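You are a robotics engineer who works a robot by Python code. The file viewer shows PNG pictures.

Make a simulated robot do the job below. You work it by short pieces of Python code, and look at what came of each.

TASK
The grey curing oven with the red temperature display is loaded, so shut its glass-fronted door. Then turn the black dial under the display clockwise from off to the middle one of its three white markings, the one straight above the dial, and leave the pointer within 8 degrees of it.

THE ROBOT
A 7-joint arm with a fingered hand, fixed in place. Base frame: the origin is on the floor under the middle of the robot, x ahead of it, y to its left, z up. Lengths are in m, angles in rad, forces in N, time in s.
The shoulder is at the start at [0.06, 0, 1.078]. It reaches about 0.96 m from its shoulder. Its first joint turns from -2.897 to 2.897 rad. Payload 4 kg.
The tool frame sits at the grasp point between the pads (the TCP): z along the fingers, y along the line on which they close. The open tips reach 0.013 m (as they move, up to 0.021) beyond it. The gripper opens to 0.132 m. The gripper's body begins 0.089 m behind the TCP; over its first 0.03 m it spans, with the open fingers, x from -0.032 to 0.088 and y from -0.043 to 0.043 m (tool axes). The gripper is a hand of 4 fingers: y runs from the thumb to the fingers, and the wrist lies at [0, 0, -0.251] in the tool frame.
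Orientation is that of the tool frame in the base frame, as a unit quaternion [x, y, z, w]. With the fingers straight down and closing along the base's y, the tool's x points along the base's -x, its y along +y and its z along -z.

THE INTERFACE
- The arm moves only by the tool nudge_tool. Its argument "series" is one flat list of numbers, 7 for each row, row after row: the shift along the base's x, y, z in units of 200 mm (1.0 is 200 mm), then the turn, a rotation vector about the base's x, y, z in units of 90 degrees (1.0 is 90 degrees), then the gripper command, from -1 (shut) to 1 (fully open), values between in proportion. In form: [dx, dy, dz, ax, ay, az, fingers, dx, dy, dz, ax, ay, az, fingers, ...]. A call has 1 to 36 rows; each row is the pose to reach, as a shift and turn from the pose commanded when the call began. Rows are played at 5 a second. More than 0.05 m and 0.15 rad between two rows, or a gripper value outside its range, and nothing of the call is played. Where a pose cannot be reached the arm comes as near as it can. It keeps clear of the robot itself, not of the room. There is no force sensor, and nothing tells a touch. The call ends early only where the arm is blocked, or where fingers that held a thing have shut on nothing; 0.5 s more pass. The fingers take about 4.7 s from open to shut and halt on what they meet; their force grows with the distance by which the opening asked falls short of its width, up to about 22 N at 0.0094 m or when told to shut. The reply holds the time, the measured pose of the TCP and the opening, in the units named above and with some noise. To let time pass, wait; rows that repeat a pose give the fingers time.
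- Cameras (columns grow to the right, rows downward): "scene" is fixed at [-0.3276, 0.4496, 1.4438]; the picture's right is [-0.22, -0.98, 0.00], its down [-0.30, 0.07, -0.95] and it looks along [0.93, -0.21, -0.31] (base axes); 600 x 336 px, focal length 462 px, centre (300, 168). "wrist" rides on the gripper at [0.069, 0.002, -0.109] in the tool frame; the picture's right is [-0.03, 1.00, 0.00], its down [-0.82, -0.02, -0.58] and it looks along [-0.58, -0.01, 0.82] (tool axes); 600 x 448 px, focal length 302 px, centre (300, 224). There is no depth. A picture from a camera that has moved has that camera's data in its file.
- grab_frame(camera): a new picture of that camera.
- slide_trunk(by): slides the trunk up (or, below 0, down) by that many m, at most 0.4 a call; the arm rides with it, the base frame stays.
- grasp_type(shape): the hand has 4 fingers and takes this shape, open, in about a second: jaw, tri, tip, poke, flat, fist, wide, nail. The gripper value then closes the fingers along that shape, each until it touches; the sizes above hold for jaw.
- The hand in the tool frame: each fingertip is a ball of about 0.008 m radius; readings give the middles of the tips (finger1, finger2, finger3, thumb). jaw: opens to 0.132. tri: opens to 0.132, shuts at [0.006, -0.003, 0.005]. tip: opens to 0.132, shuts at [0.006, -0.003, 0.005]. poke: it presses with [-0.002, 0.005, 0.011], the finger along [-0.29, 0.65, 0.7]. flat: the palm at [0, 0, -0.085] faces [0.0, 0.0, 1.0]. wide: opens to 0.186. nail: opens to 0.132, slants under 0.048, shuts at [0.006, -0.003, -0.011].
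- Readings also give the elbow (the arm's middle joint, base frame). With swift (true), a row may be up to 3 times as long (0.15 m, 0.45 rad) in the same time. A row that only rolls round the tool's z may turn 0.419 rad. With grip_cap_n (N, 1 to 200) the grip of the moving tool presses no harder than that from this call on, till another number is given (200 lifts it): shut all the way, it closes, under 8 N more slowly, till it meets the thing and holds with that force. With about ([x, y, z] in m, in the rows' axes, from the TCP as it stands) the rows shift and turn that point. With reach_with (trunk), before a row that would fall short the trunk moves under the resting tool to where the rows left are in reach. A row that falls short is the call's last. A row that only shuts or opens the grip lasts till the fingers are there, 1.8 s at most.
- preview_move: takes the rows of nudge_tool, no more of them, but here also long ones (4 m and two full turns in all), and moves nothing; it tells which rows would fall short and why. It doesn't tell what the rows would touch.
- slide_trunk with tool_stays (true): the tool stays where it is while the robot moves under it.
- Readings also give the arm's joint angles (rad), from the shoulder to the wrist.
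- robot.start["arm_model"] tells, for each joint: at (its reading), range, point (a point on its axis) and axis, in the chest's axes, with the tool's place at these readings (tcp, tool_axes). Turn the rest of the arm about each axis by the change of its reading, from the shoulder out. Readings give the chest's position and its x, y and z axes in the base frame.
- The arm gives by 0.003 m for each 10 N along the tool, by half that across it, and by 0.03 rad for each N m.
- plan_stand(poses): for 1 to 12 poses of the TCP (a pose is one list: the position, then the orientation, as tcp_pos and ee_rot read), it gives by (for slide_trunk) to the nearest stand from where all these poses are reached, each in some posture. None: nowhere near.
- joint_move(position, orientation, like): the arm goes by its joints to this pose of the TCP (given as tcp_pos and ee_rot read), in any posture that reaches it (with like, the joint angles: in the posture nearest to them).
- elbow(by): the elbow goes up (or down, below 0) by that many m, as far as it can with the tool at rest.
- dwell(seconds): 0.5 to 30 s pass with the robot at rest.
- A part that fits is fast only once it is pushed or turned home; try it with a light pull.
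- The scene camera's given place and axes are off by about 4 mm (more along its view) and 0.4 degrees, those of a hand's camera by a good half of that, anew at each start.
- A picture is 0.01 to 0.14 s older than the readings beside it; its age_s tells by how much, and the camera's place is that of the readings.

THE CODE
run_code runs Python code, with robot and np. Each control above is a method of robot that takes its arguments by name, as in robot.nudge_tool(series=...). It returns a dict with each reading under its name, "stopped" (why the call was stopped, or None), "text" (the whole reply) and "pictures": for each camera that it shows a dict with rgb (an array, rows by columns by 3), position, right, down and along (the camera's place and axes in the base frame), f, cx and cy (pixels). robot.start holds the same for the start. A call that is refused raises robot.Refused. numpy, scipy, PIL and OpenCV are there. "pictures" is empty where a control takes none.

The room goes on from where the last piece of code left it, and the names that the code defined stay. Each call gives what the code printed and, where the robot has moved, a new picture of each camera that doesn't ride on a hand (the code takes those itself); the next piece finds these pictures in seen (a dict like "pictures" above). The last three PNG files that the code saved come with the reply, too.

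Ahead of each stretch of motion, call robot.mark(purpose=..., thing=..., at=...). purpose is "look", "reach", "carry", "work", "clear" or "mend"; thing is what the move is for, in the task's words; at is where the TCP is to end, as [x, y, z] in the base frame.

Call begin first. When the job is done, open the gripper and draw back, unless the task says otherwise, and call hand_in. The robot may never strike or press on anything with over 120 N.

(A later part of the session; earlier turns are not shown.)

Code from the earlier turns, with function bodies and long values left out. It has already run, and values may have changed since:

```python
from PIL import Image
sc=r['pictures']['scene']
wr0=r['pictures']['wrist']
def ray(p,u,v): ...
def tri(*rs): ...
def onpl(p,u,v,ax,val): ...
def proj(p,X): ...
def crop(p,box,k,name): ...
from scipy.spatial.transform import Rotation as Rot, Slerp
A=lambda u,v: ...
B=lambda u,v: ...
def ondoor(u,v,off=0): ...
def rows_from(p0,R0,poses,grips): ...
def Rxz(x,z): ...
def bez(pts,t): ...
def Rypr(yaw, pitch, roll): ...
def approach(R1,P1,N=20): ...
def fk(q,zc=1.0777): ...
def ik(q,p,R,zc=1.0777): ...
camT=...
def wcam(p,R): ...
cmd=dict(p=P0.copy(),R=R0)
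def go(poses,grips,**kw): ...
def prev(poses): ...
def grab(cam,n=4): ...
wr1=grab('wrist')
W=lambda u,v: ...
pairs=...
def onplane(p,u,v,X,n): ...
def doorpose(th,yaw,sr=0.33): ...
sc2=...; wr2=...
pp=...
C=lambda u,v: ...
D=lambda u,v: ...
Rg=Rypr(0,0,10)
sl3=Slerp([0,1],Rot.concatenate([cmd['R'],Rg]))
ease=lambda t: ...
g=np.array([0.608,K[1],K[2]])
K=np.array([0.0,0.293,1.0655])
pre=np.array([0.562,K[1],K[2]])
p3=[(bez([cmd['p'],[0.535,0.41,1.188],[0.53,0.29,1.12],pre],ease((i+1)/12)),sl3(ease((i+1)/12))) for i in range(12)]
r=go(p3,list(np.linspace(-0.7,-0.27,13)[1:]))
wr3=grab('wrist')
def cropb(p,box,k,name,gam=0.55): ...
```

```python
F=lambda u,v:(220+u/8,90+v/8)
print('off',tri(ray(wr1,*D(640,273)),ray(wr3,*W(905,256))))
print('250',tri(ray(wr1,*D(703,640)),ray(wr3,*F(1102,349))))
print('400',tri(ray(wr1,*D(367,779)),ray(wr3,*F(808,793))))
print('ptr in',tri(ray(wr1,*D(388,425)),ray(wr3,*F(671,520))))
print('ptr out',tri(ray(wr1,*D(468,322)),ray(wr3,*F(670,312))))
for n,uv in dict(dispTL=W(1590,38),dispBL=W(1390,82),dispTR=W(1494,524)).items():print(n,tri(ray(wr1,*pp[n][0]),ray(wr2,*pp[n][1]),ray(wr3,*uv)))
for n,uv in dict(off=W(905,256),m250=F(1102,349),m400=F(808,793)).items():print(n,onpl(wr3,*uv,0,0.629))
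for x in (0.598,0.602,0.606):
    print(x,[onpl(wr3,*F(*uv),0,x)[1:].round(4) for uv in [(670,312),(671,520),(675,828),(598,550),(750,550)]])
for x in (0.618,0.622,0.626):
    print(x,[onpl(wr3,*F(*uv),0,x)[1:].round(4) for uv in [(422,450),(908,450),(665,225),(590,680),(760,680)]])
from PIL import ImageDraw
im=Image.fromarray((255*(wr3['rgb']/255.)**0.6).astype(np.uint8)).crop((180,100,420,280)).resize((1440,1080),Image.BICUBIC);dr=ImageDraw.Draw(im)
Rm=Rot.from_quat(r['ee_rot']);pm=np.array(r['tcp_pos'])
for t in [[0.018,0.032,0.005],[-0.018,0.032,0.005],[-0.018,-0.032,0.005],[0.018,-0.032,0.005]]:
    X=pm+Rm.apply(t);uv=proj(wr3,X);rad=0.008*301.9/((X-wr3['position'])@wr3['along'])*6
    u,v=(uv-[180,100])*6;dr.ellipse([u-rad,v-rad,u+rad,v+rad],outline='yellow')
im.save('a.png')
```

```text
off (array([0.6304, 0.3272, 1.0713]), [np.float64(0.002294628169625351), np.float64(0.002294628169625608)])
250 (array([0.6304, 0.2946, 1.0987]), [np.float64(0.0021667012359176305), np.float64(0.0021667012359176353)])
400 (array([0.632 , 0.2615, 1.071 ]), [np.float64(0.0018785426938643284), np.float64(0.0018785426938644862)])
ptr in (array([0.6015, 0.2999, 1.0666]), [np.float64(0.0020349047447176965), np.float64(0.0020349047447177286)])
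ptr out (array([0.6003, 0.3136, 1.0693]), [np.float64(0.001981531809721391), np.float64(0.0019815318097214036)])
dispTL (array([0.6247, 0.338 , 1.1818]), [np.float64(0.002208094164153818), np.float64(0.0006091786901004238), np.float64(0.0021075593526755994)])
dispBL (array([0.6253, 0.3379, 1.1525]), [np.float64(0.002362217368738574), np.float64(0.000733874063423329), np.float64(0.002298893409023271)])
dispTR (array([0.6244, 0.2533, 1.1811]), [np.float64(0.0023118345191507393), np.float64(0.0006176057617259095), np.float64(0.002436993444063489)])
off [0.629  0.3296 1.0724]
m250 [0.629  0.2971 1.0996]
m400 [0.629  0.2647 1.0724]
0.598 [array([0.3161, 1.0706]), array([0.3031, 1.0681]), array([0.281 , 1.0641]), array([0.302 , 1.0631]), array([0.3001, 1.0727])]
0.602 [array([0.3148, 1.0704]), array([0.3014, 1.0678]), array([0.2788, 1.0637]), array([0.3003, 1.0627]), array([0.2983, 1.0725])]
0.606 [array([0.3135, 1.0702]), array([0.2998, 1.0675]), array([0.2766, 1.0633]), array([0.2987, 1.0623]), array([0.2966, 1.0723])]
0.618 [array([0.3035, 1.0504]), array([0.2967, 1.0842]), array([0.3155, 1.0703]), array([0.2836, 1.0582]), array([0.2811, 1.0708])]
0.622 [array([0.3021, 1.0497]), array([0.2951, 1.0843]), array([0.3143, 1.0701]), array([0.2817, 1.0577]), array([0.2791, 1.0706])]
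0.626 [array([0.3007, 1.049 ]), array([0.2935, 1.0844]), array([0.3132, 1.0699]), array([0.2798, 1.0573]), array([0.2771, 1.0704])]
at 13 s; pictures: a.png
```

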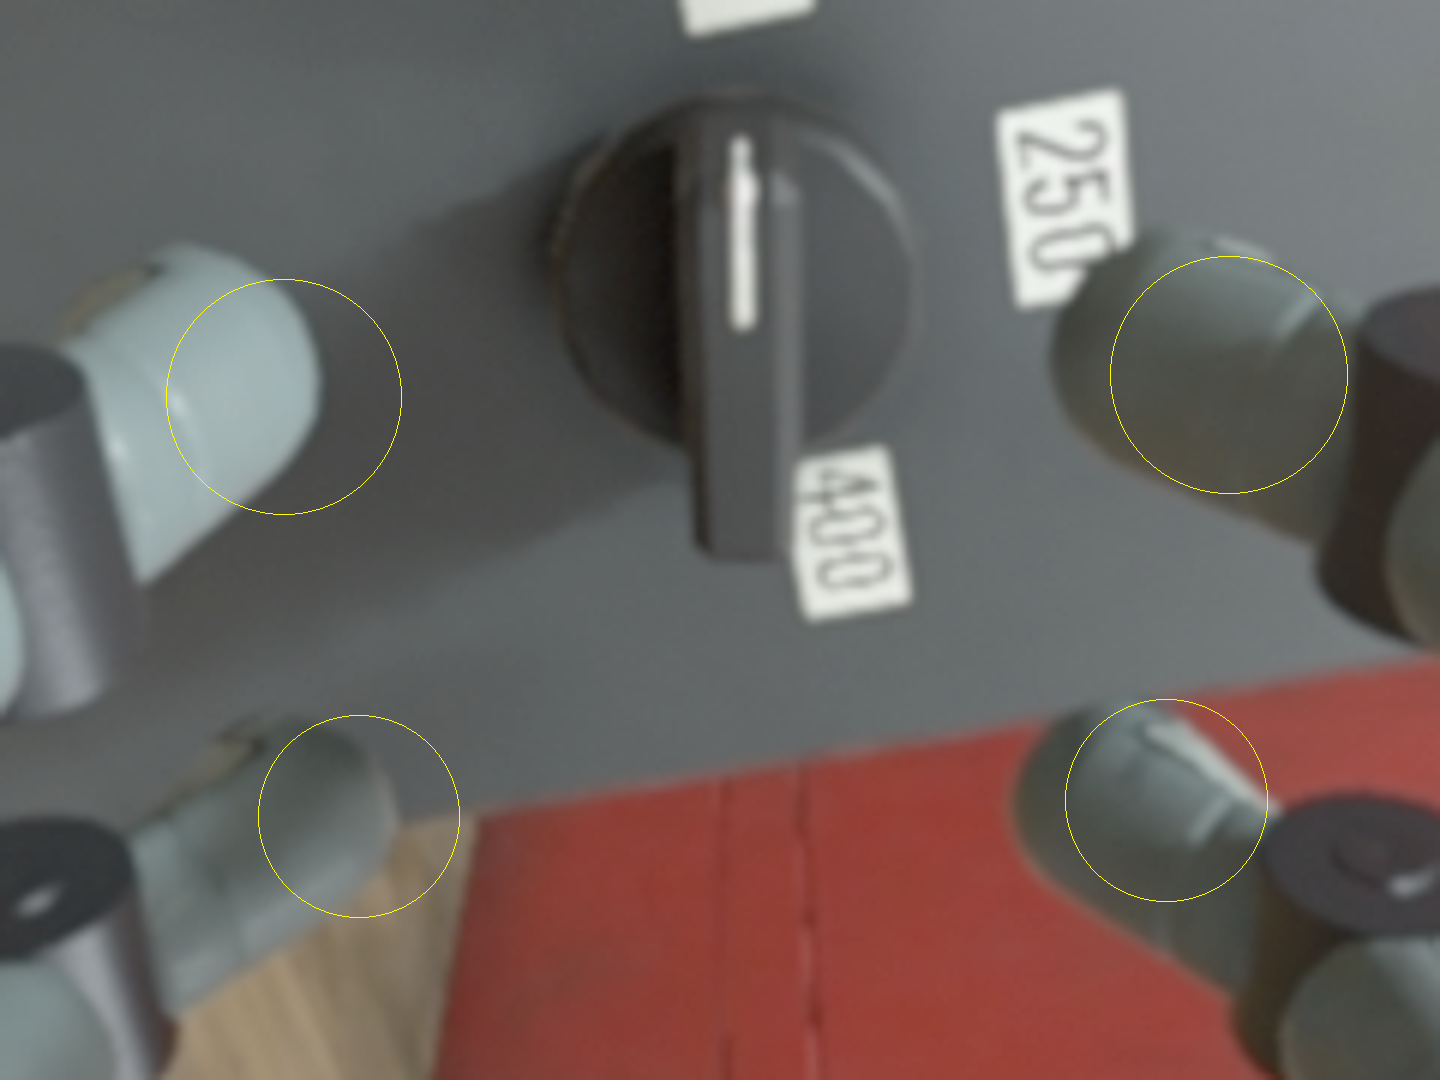

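```python
from scipy.optimize import least_squares
def corr(p,x):
    M=np.c_[p['right'],p['down'],p['along']];M2=M@Rot.from_rotvec(x[3:6]).as_matrix()
    q=dict(p);q['position']=p['position']+M@x[:3];q['right'],q['down'],q['along']=M2.T;return q
obs={'off':[(wr1,D(640,273)),(wr3,W(905,256)),(sc,A(272,586))],
'250':[(wr1,D(703,640)),(wr3,F(1102,349)),(sc,A(382,486))],
'400':[(wr1,D(367,779)),(wr3,F(808,793)),(sc,A(496,567))],
'pin':[(wr1,D(388,425)),(wr3,F(671,520))],'pout':[(wr1,D(468,322)),(wr3,F(670,312))],
'dTL':[(wr1,pp['dispTL'][0]),(wr2,pp['dispTL'][1]),(wr3,W(1590,38))],
'dBL':[(wr1,pp['dispBL'][0]),(wr2,pp['dispBL'][1]),(wr3,W(1390,82))],
'dTR':[(wr1,pp['dispTR'][0]),(wr2,pp['dispTR'][1]),(wr3,W(1494,524))],
'dBR':[(wr1,pp['dispBR'][0]),(wr2,pp['dispBR'][1])],
'pTR':[(wr1,pp['pTR'][0]),(wr2,pp['pTR'][1]),(wr3,W(1617,566)),(sc,A(600,80))],
'red':[(wr0,(295.5,190.5)),(sc,(416,250.7))],
'railR':[(sc,pairs['railR'][0]),(wr1,pairs['railR'][1])],'botrail':[(sc,pairs['botrail'][0]),(wr1,pairs['botrail'][1])]}
names=list(obs);X0=np.array([tri(*[ray(p,*uv) for p,uv in obs[n]])[0] for n in names])
cT=dict(camT,f=301.9,cx=300,cy=224)
cT['position']=Rm.inv().apply(wr3['position']-pm)*0.5+0.5*np.array([0.069,0.002,-0.109]);print(cT['position'])
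G=lambda u,v:(180+u/6,100+v/6)
tipobs=[([0.018,-0.032,0.005],[G(320,378),G(300,305),G(250,260),G(300,445)]),([0.018,0.032,0.005],[G(1050,355),G(1075,288),G(1120,248),G(1075,428)]),
([-0.018,-0.032,0.005],[G(396,812),G(375,752),G(375,875)]),([-0.018,0.032,0.005],[G(1012,803),G(1040,735),G(1035,868),G(1090,704)]),
([0.018,-0.018,0.005],[W(805,483)]),([0.018,0.018,0.005],[W(956,478)]),([-0.018,-0.018,0.005],[W(827,706)]),([-0.018,0.018,0.005],[W(952,703)])]
def res(x):
    out=list(x[:3]/0.003)+list(x[3:6]/np.radians(0.3))+list(x[6:9]/0.005)+list(x[9:12]/np.radians(0.4))
    X=x[12:].reshape(-1,3)
    for n,Xi in zip(names,X):
        for p,uv in obs[n]:
            out+=list((proj(corr(p,x[6:12] if p is sc else x[:6]),Xi)-uv)/0.7)
    c=corr(cT,x[:6])
    for t,uvs in tipobs:
        for uv in uvs:
            o,d=ray(c,*uv);out.append((np.linalg.norm(np.cross(np.array(t)-o,d))-0.008)/0.0004)
    return np.array(out)
so=least_squares(res,np.r_[np.zeros(12),X0.ravel()],x_scale=0.001)
xw=so.x[:6];xs=so.x[6:12];print(xw[:3],np.degrees(xw[3:]),xs[:3],np.degrees(xs[3:]),np.sqrt(np.mean(so.fun**2)),so.fun[-19:].round(1))
XX=dict(zip(names,so.x[12:].reshape(-1,3)))
for n in names:print(n,XX[n])
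w3=corr(wr3,xw);xf=(XX['pin'][0]+XX['pout'][0])/2
print(xf,[onpl(w3,*F(*uv),0,xf+0.001)[1:].round(4) for uv in [(670,312),(671,520),(675,828),(598,550),(750,550)]])
for x in (0.618,0.622,0.626):
    print(x,[onpl(w3,*F(*uv),0,x)[1:].round(4) for uv in [(422,450),(900,450),(810,295),(590,680),(760,680)]])
```

```text
[ 0.0691  0.0005 -0.1091]
[0.0026 0.0004 0.0041] [-0.05    0.2085 -0.0646] [ 0.0005 -0.0008  0.0007] [-0.0374  0.032  -0.0741] 0.41824417322945917 [-0.5  0.5  0.9 -0.8  0.3  0.1 -0.  -0.6  0.9  0.6  0.8  0.  -0.9  0.6
 -1.1 -0.6  1.1  0.5  1.3]
off [0.6304 0.3265 1.0749]
250 [0.63   0.2946 1.102 ]
400 [0.6297 0.2626 1.0752]
pin [0.5997 0.3002 1.0707]
pout [0.5991 0.3134 1.0732]
dTL [0.6265 0.3369 1.1847]
dBL [0.627  0.3369 1.1554]
dTR [0.6257 0.2534 1.1841]
dBR [0.6268 0.2526 1.1554]
pTR [0.6308 0.2338 1.2156]
red [ 0.5973 -0.0497  0.9067]
railR [0.4196 0.4124 1.1607]
botrail [0.4276 0.4125 0.957 ]
0.5993938063600142 [array([0.3129, 1.0731]), array([0.3   , 1.0707]), array([0.278 , 1.0667]), array([0.2989, 1.0657]), array([0.297 , 1.0752])]
0.618 [array([0.3012, 1.0535]), array([0.2946, 1.0861]), array([0.3065, 1.0816]), array([0.2817, 1.0612]), array([0.2792, 1.0735])]
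0.622 [array([0.2998, 1.0528]), array([0.293 , 1.0862]), array([0.3052, 1.0817]), array([0.2797, 1.0608]), array([0.2772, 1.0734])]
0.626 [array([0.2983, 1.0521]), array([0.2914, 1.0864]), array([0.3039, 1.0817]), array([0.2778, 1.0603]), array([0.2752, 1.0732])]
at 13 s; pictures: none, as the robot has not moved
```

```python
g=np.array([0.605,0.2949,1.0696])
p4=[(bez([cmd['p'],[0.575,g[1],g[2]],g],ease((i+1)/6)),Rg) for i in range(6)]+[(g,Rg)]
robot.mark(purpose='reach',thing='black dial',at=g.tolist())
r=go(p4,list(np.linspace(-0.27,-0.64,7)[1:])+[-1],grip_cap_n=14)
wr4=grab('wrist');cropb(wr4,(150,80,450,320),5,'a.png',0.65)
```

```text
t: 16.0
tcp_pos: [0.6056, 0.2957, 1.0694]
ee_rot: [0.543, 0.454, 0.541, 0.454]
gripper_width: 0.0071
shape: jaw
fingertips: [[0.018, 0.0096, 0.0051], [-0.0183, 0.0109, 0.005], [-0.0185, -0.01, 0.0053], [0.0177, -0.0106, 0.0039]]
joint angles: [-0.176, 0.791, 0.775, 2.093, 0.658, -1.595, -0.482]
elbow: [0.3321, 0.0737, 1.3167]
joints allow a turn about the tool's z of: [4.887, -2.793]
trunk travel left (down, up): [-0.523, 0.067]
chest position: [0.0002, -0.0, 1.0775]
chest axes: [[1.0, 0.0, -0.0002], [0.0, 1.0, -0.0001], [0.0002, 0.0001, 1.0]]
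stopped None err [ 0.0006  0.0008 -0.0002] [ 0.0983  0.1242 -0.1042]
at 16 s; pictures: scene, a.png
```

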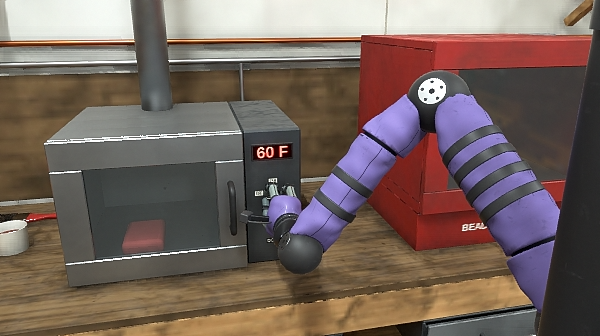

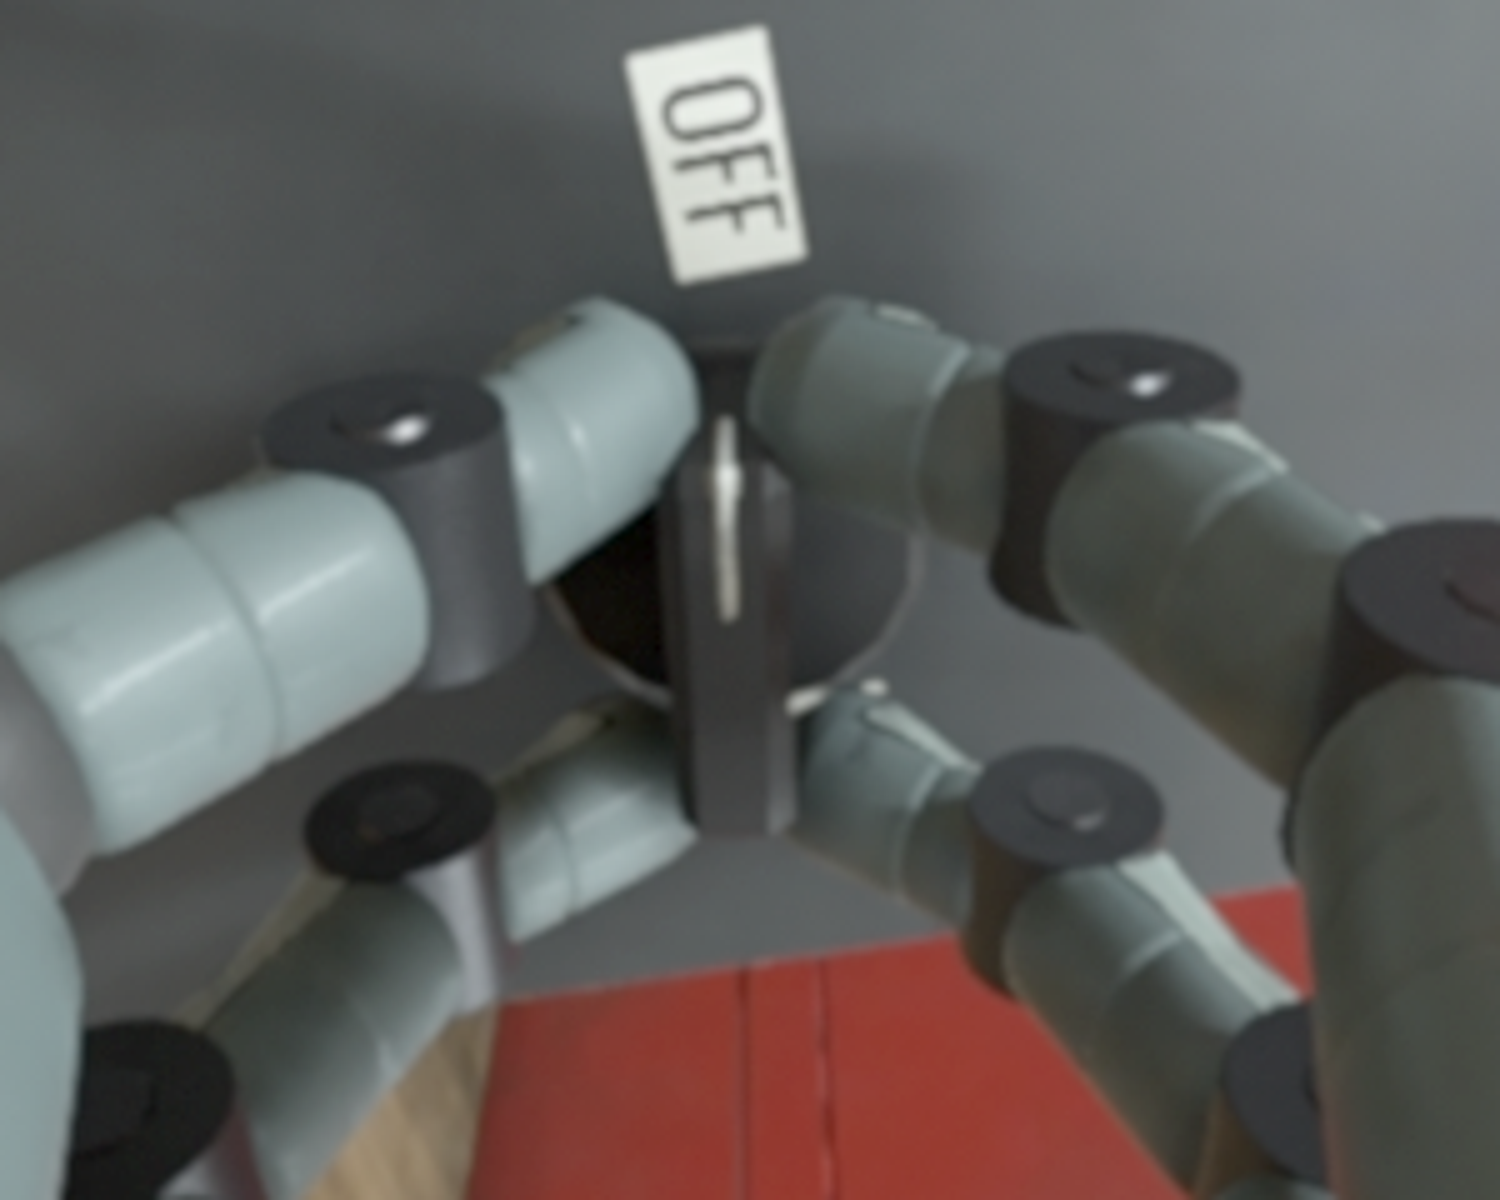

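```python
robot.mark(purpose='work',thing='black dial',at=g.tolist())
N=16
p5=[(g,Rypr(0,0,10+80*ease((i+1)/N))) for i in range(N)]
pv=robot.preview_move(series=rows_from(cmd['p'],cmd['R'],p5,[-1]*N));print(pv['text'])
if pv['text'].startswith('every'):
    r=go(p5,[-1]*N)
    wr5=grab('wrist');cropb(wr5,(150,60,450,300),5,'a.png',0.65)
```

```text
every row is in reach
fingertips at the last pose, as now bent (base frame): [[0.61, 0.285, 1.087], [0.61, 0.284, 1.051], [0.61, 0.305, 1.051], [0.609, 0.305, 1.087]]
t: 19.4
tcp_pos: [0.6055, 0.2953, 1.0698]
ee_rot: [0.708, 0.001, 0.706, 0.0]
gripper_width: 0.0074
shape: jaw
fingertips: [[0.018, 0.0096, 0.0051], [-0.0184, 0.0097, 0.0048], [-0.0185, -0.01, 0.0053], [0.0191, -0.0096, 0.0052]]
joint angles: [0.049, 1.037, 1.124, 2.094, 0.464, -1.772, 0.63]
elbow: [0.3889, 0.018, 1.2535]
joints allow a turn about the tool's z of: [3.491, -4.189]
trunk travel left (down, up): [-0.523, 0.067]
chest position: [0.0002, -0.0001, 1.0776]
chest axes: [[1.0, 0.0, -0.0003], [0.0, 1.0, 0.0], [0.0003, 0.0, 1.0]]
stopped None err [0.0005 0.0004 0.0002] [-0.081   0.1621  0.081 ]
at 19 s; pictures: scene, a.png
```

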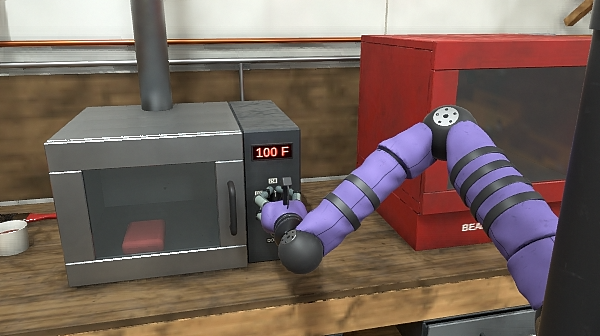

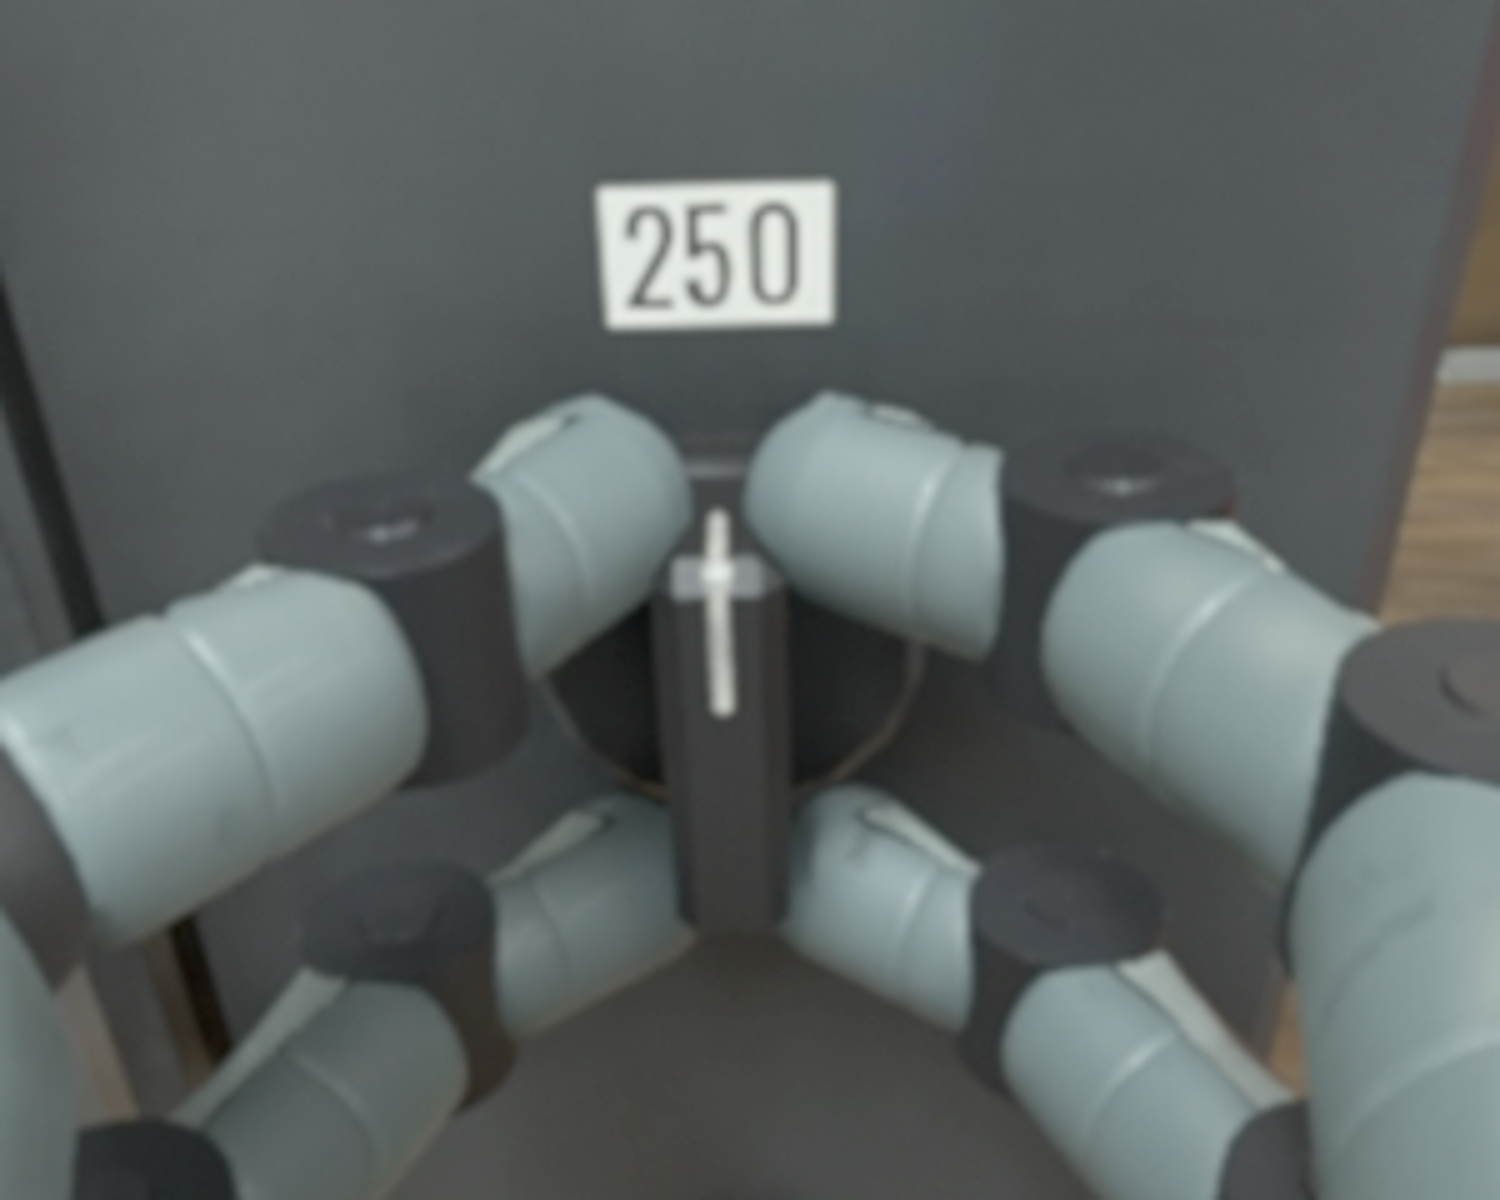

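```python
w5=corr(wr5,xw);Hh=lambda u,v:(150+u/5,60+v/5)
a=onpl(w5,*Hh(717,572),0,0.6);b=onpl(w5,*Hh(735,935),0,0.6);print('angle from vertical',np.degrees(np.arctan2(-(a-b)[1],(a-b)[2])))
for end in ([0.49,0.295,1.08],[0.50,0.295,1.10],[0.51,0.295,1.0696]):
    N=14
    p6=[(g,cmd['R'])]+[(bez([g,[0.54,g[1],g[2]],end],ease((i+1)/N)),cmd['R']) for i in range(N)]
    prev(p6)
```

```text
angle from vertical -0.46760472175665124
every row is in reach
every row is in reach
every row is in reach
at 19 s; pictures: scene
```

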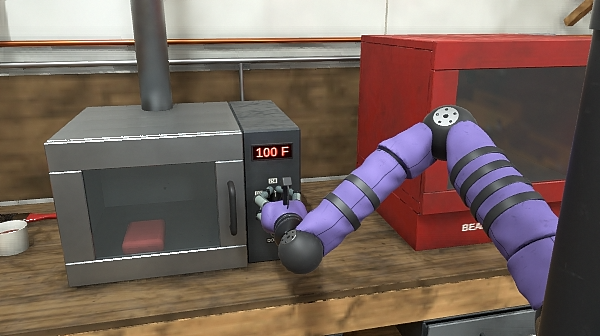

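```python
end=[0.49,0.295,1.08];N=18
p6=[(g,cmd['R'])]+[(bez([g,[0.54,g[1],g[2]],end],ease((i+1)/N)),cmd['R']) for i in range(N)]
robot.mark(purpose='clear',thing='black dial',at=end)
r=go(p6,list(np.linspace(-0.6,1,N+1)))
wr6=grab('wrist');cropb(wr6,(150,0,450,240),5,'a.png',0.65)
sc6=grab('scene');crop(sc6,(0,60,400,336),4,'scene.png')
```

```text
t: 24.8
tcp_pos: [0.4908, 0.297, 1.078]
ee_rot: [0.708, 0.001, 0.706, 0.001]
gripper_width: 0.1315
shape: jaw
fingertips: [[0.0174, 0.0749, 0.0051], [-0.0181, 0.0733, 0.0061], [-0.0178, -0.0738, 0.0053], [0.02, -0.0737, 0.0053]]
joint angles: [-0.255, 0.74, 0.927, 2.332, 0.857, -1.859, 0.99]
elbow: [0.3098, 0.0959, 1.3347]
joints allow a turn about the tool's z of: [2.094, -4.189]
trunk travel left (down, up): [-0.523, 0.067]
chest position: [-0.0, -0.0, 1.0776]
chest axes: [[1.0, 0.0, -0.0001], [0.0, 1.0, -0.0001], [0.0001, 0.0001, 1.0]]
stopped None err [ 0.0008  0.002  -0.002 ] [-0.1621  0.1621 -0.    ]
at 25 s; pictures: scene, a.png, scene.png
```

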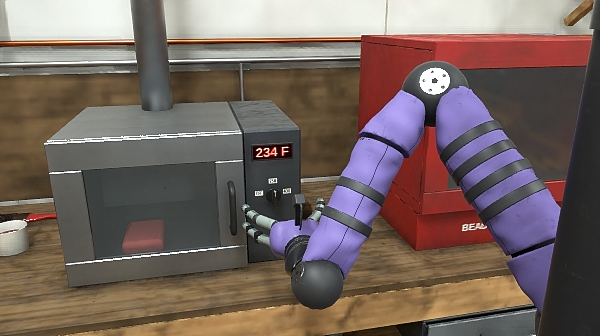

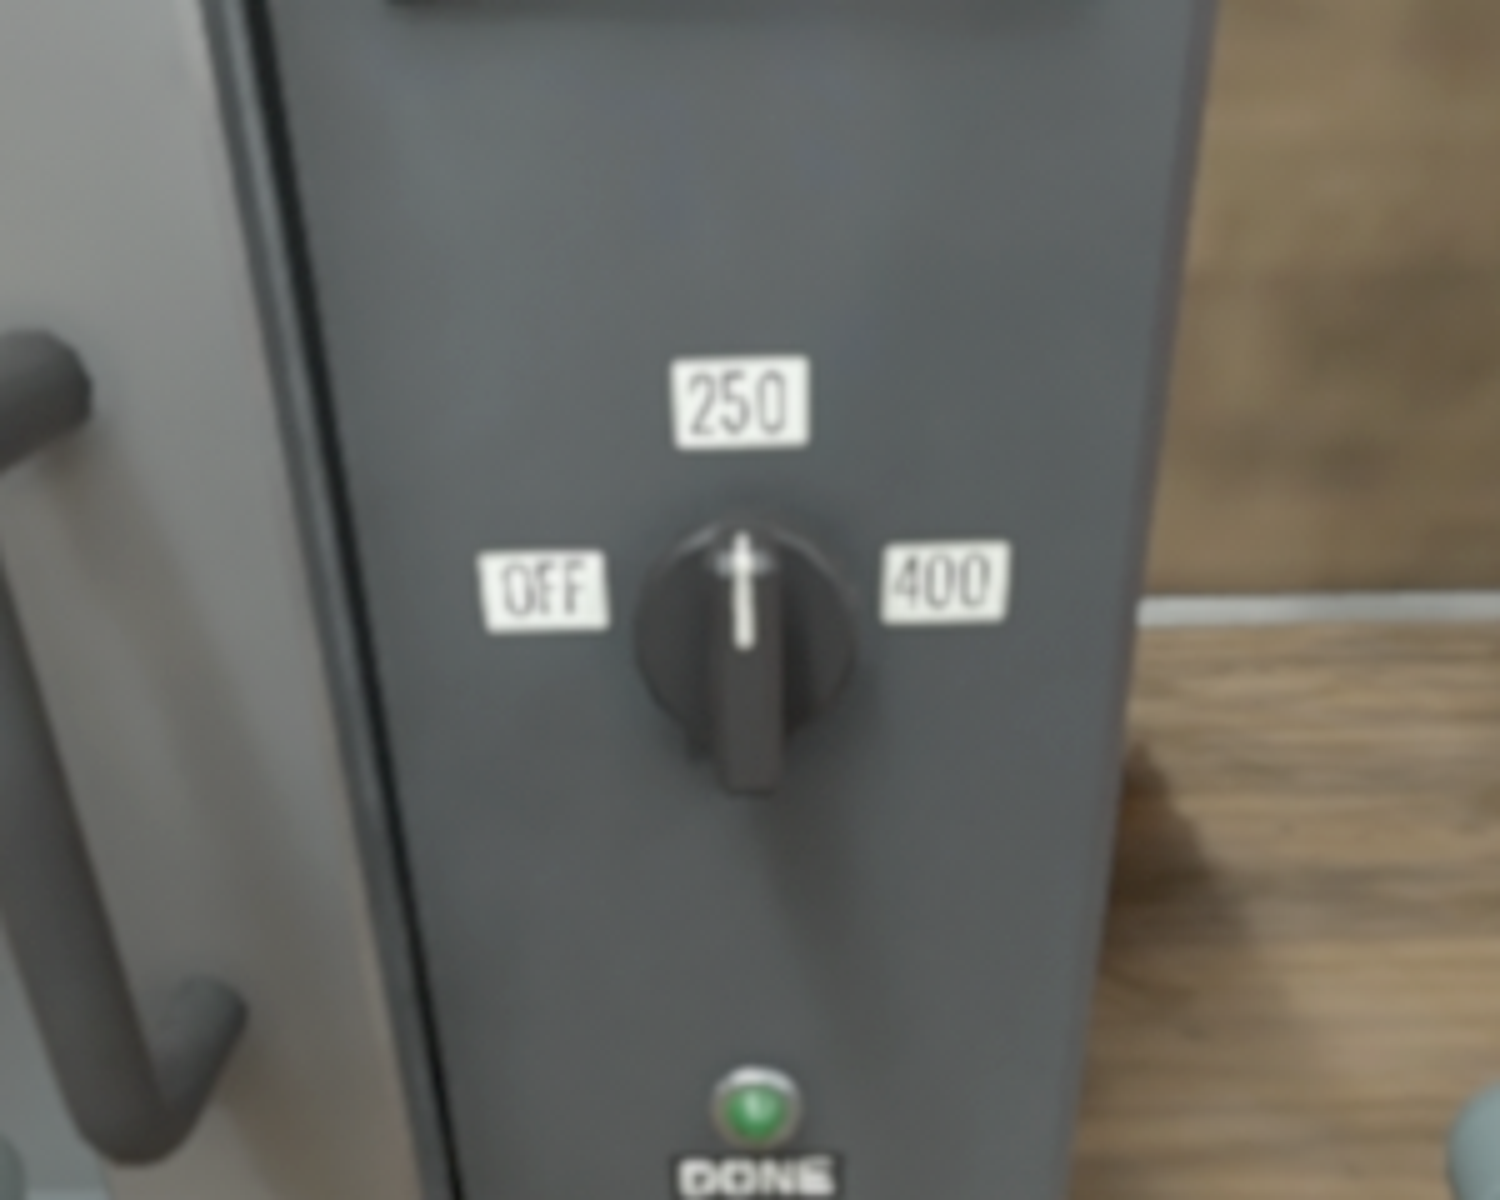

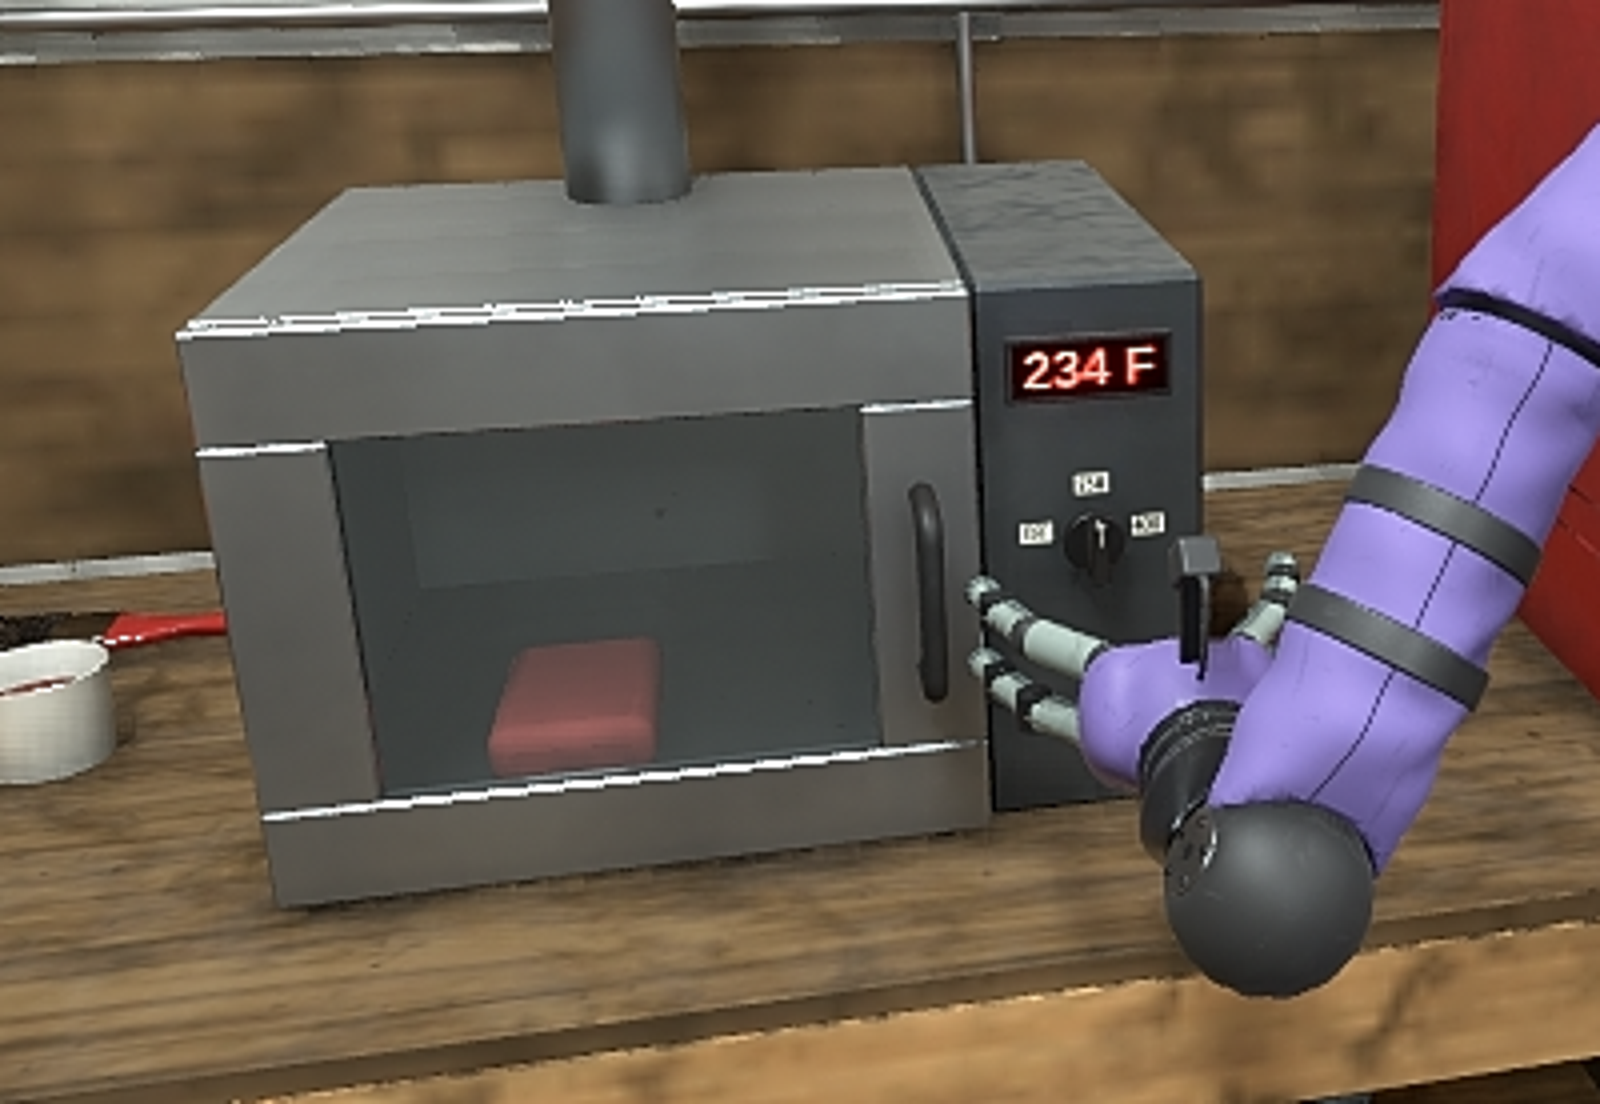

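Request:
hand_in()

```text
Handed in.
```

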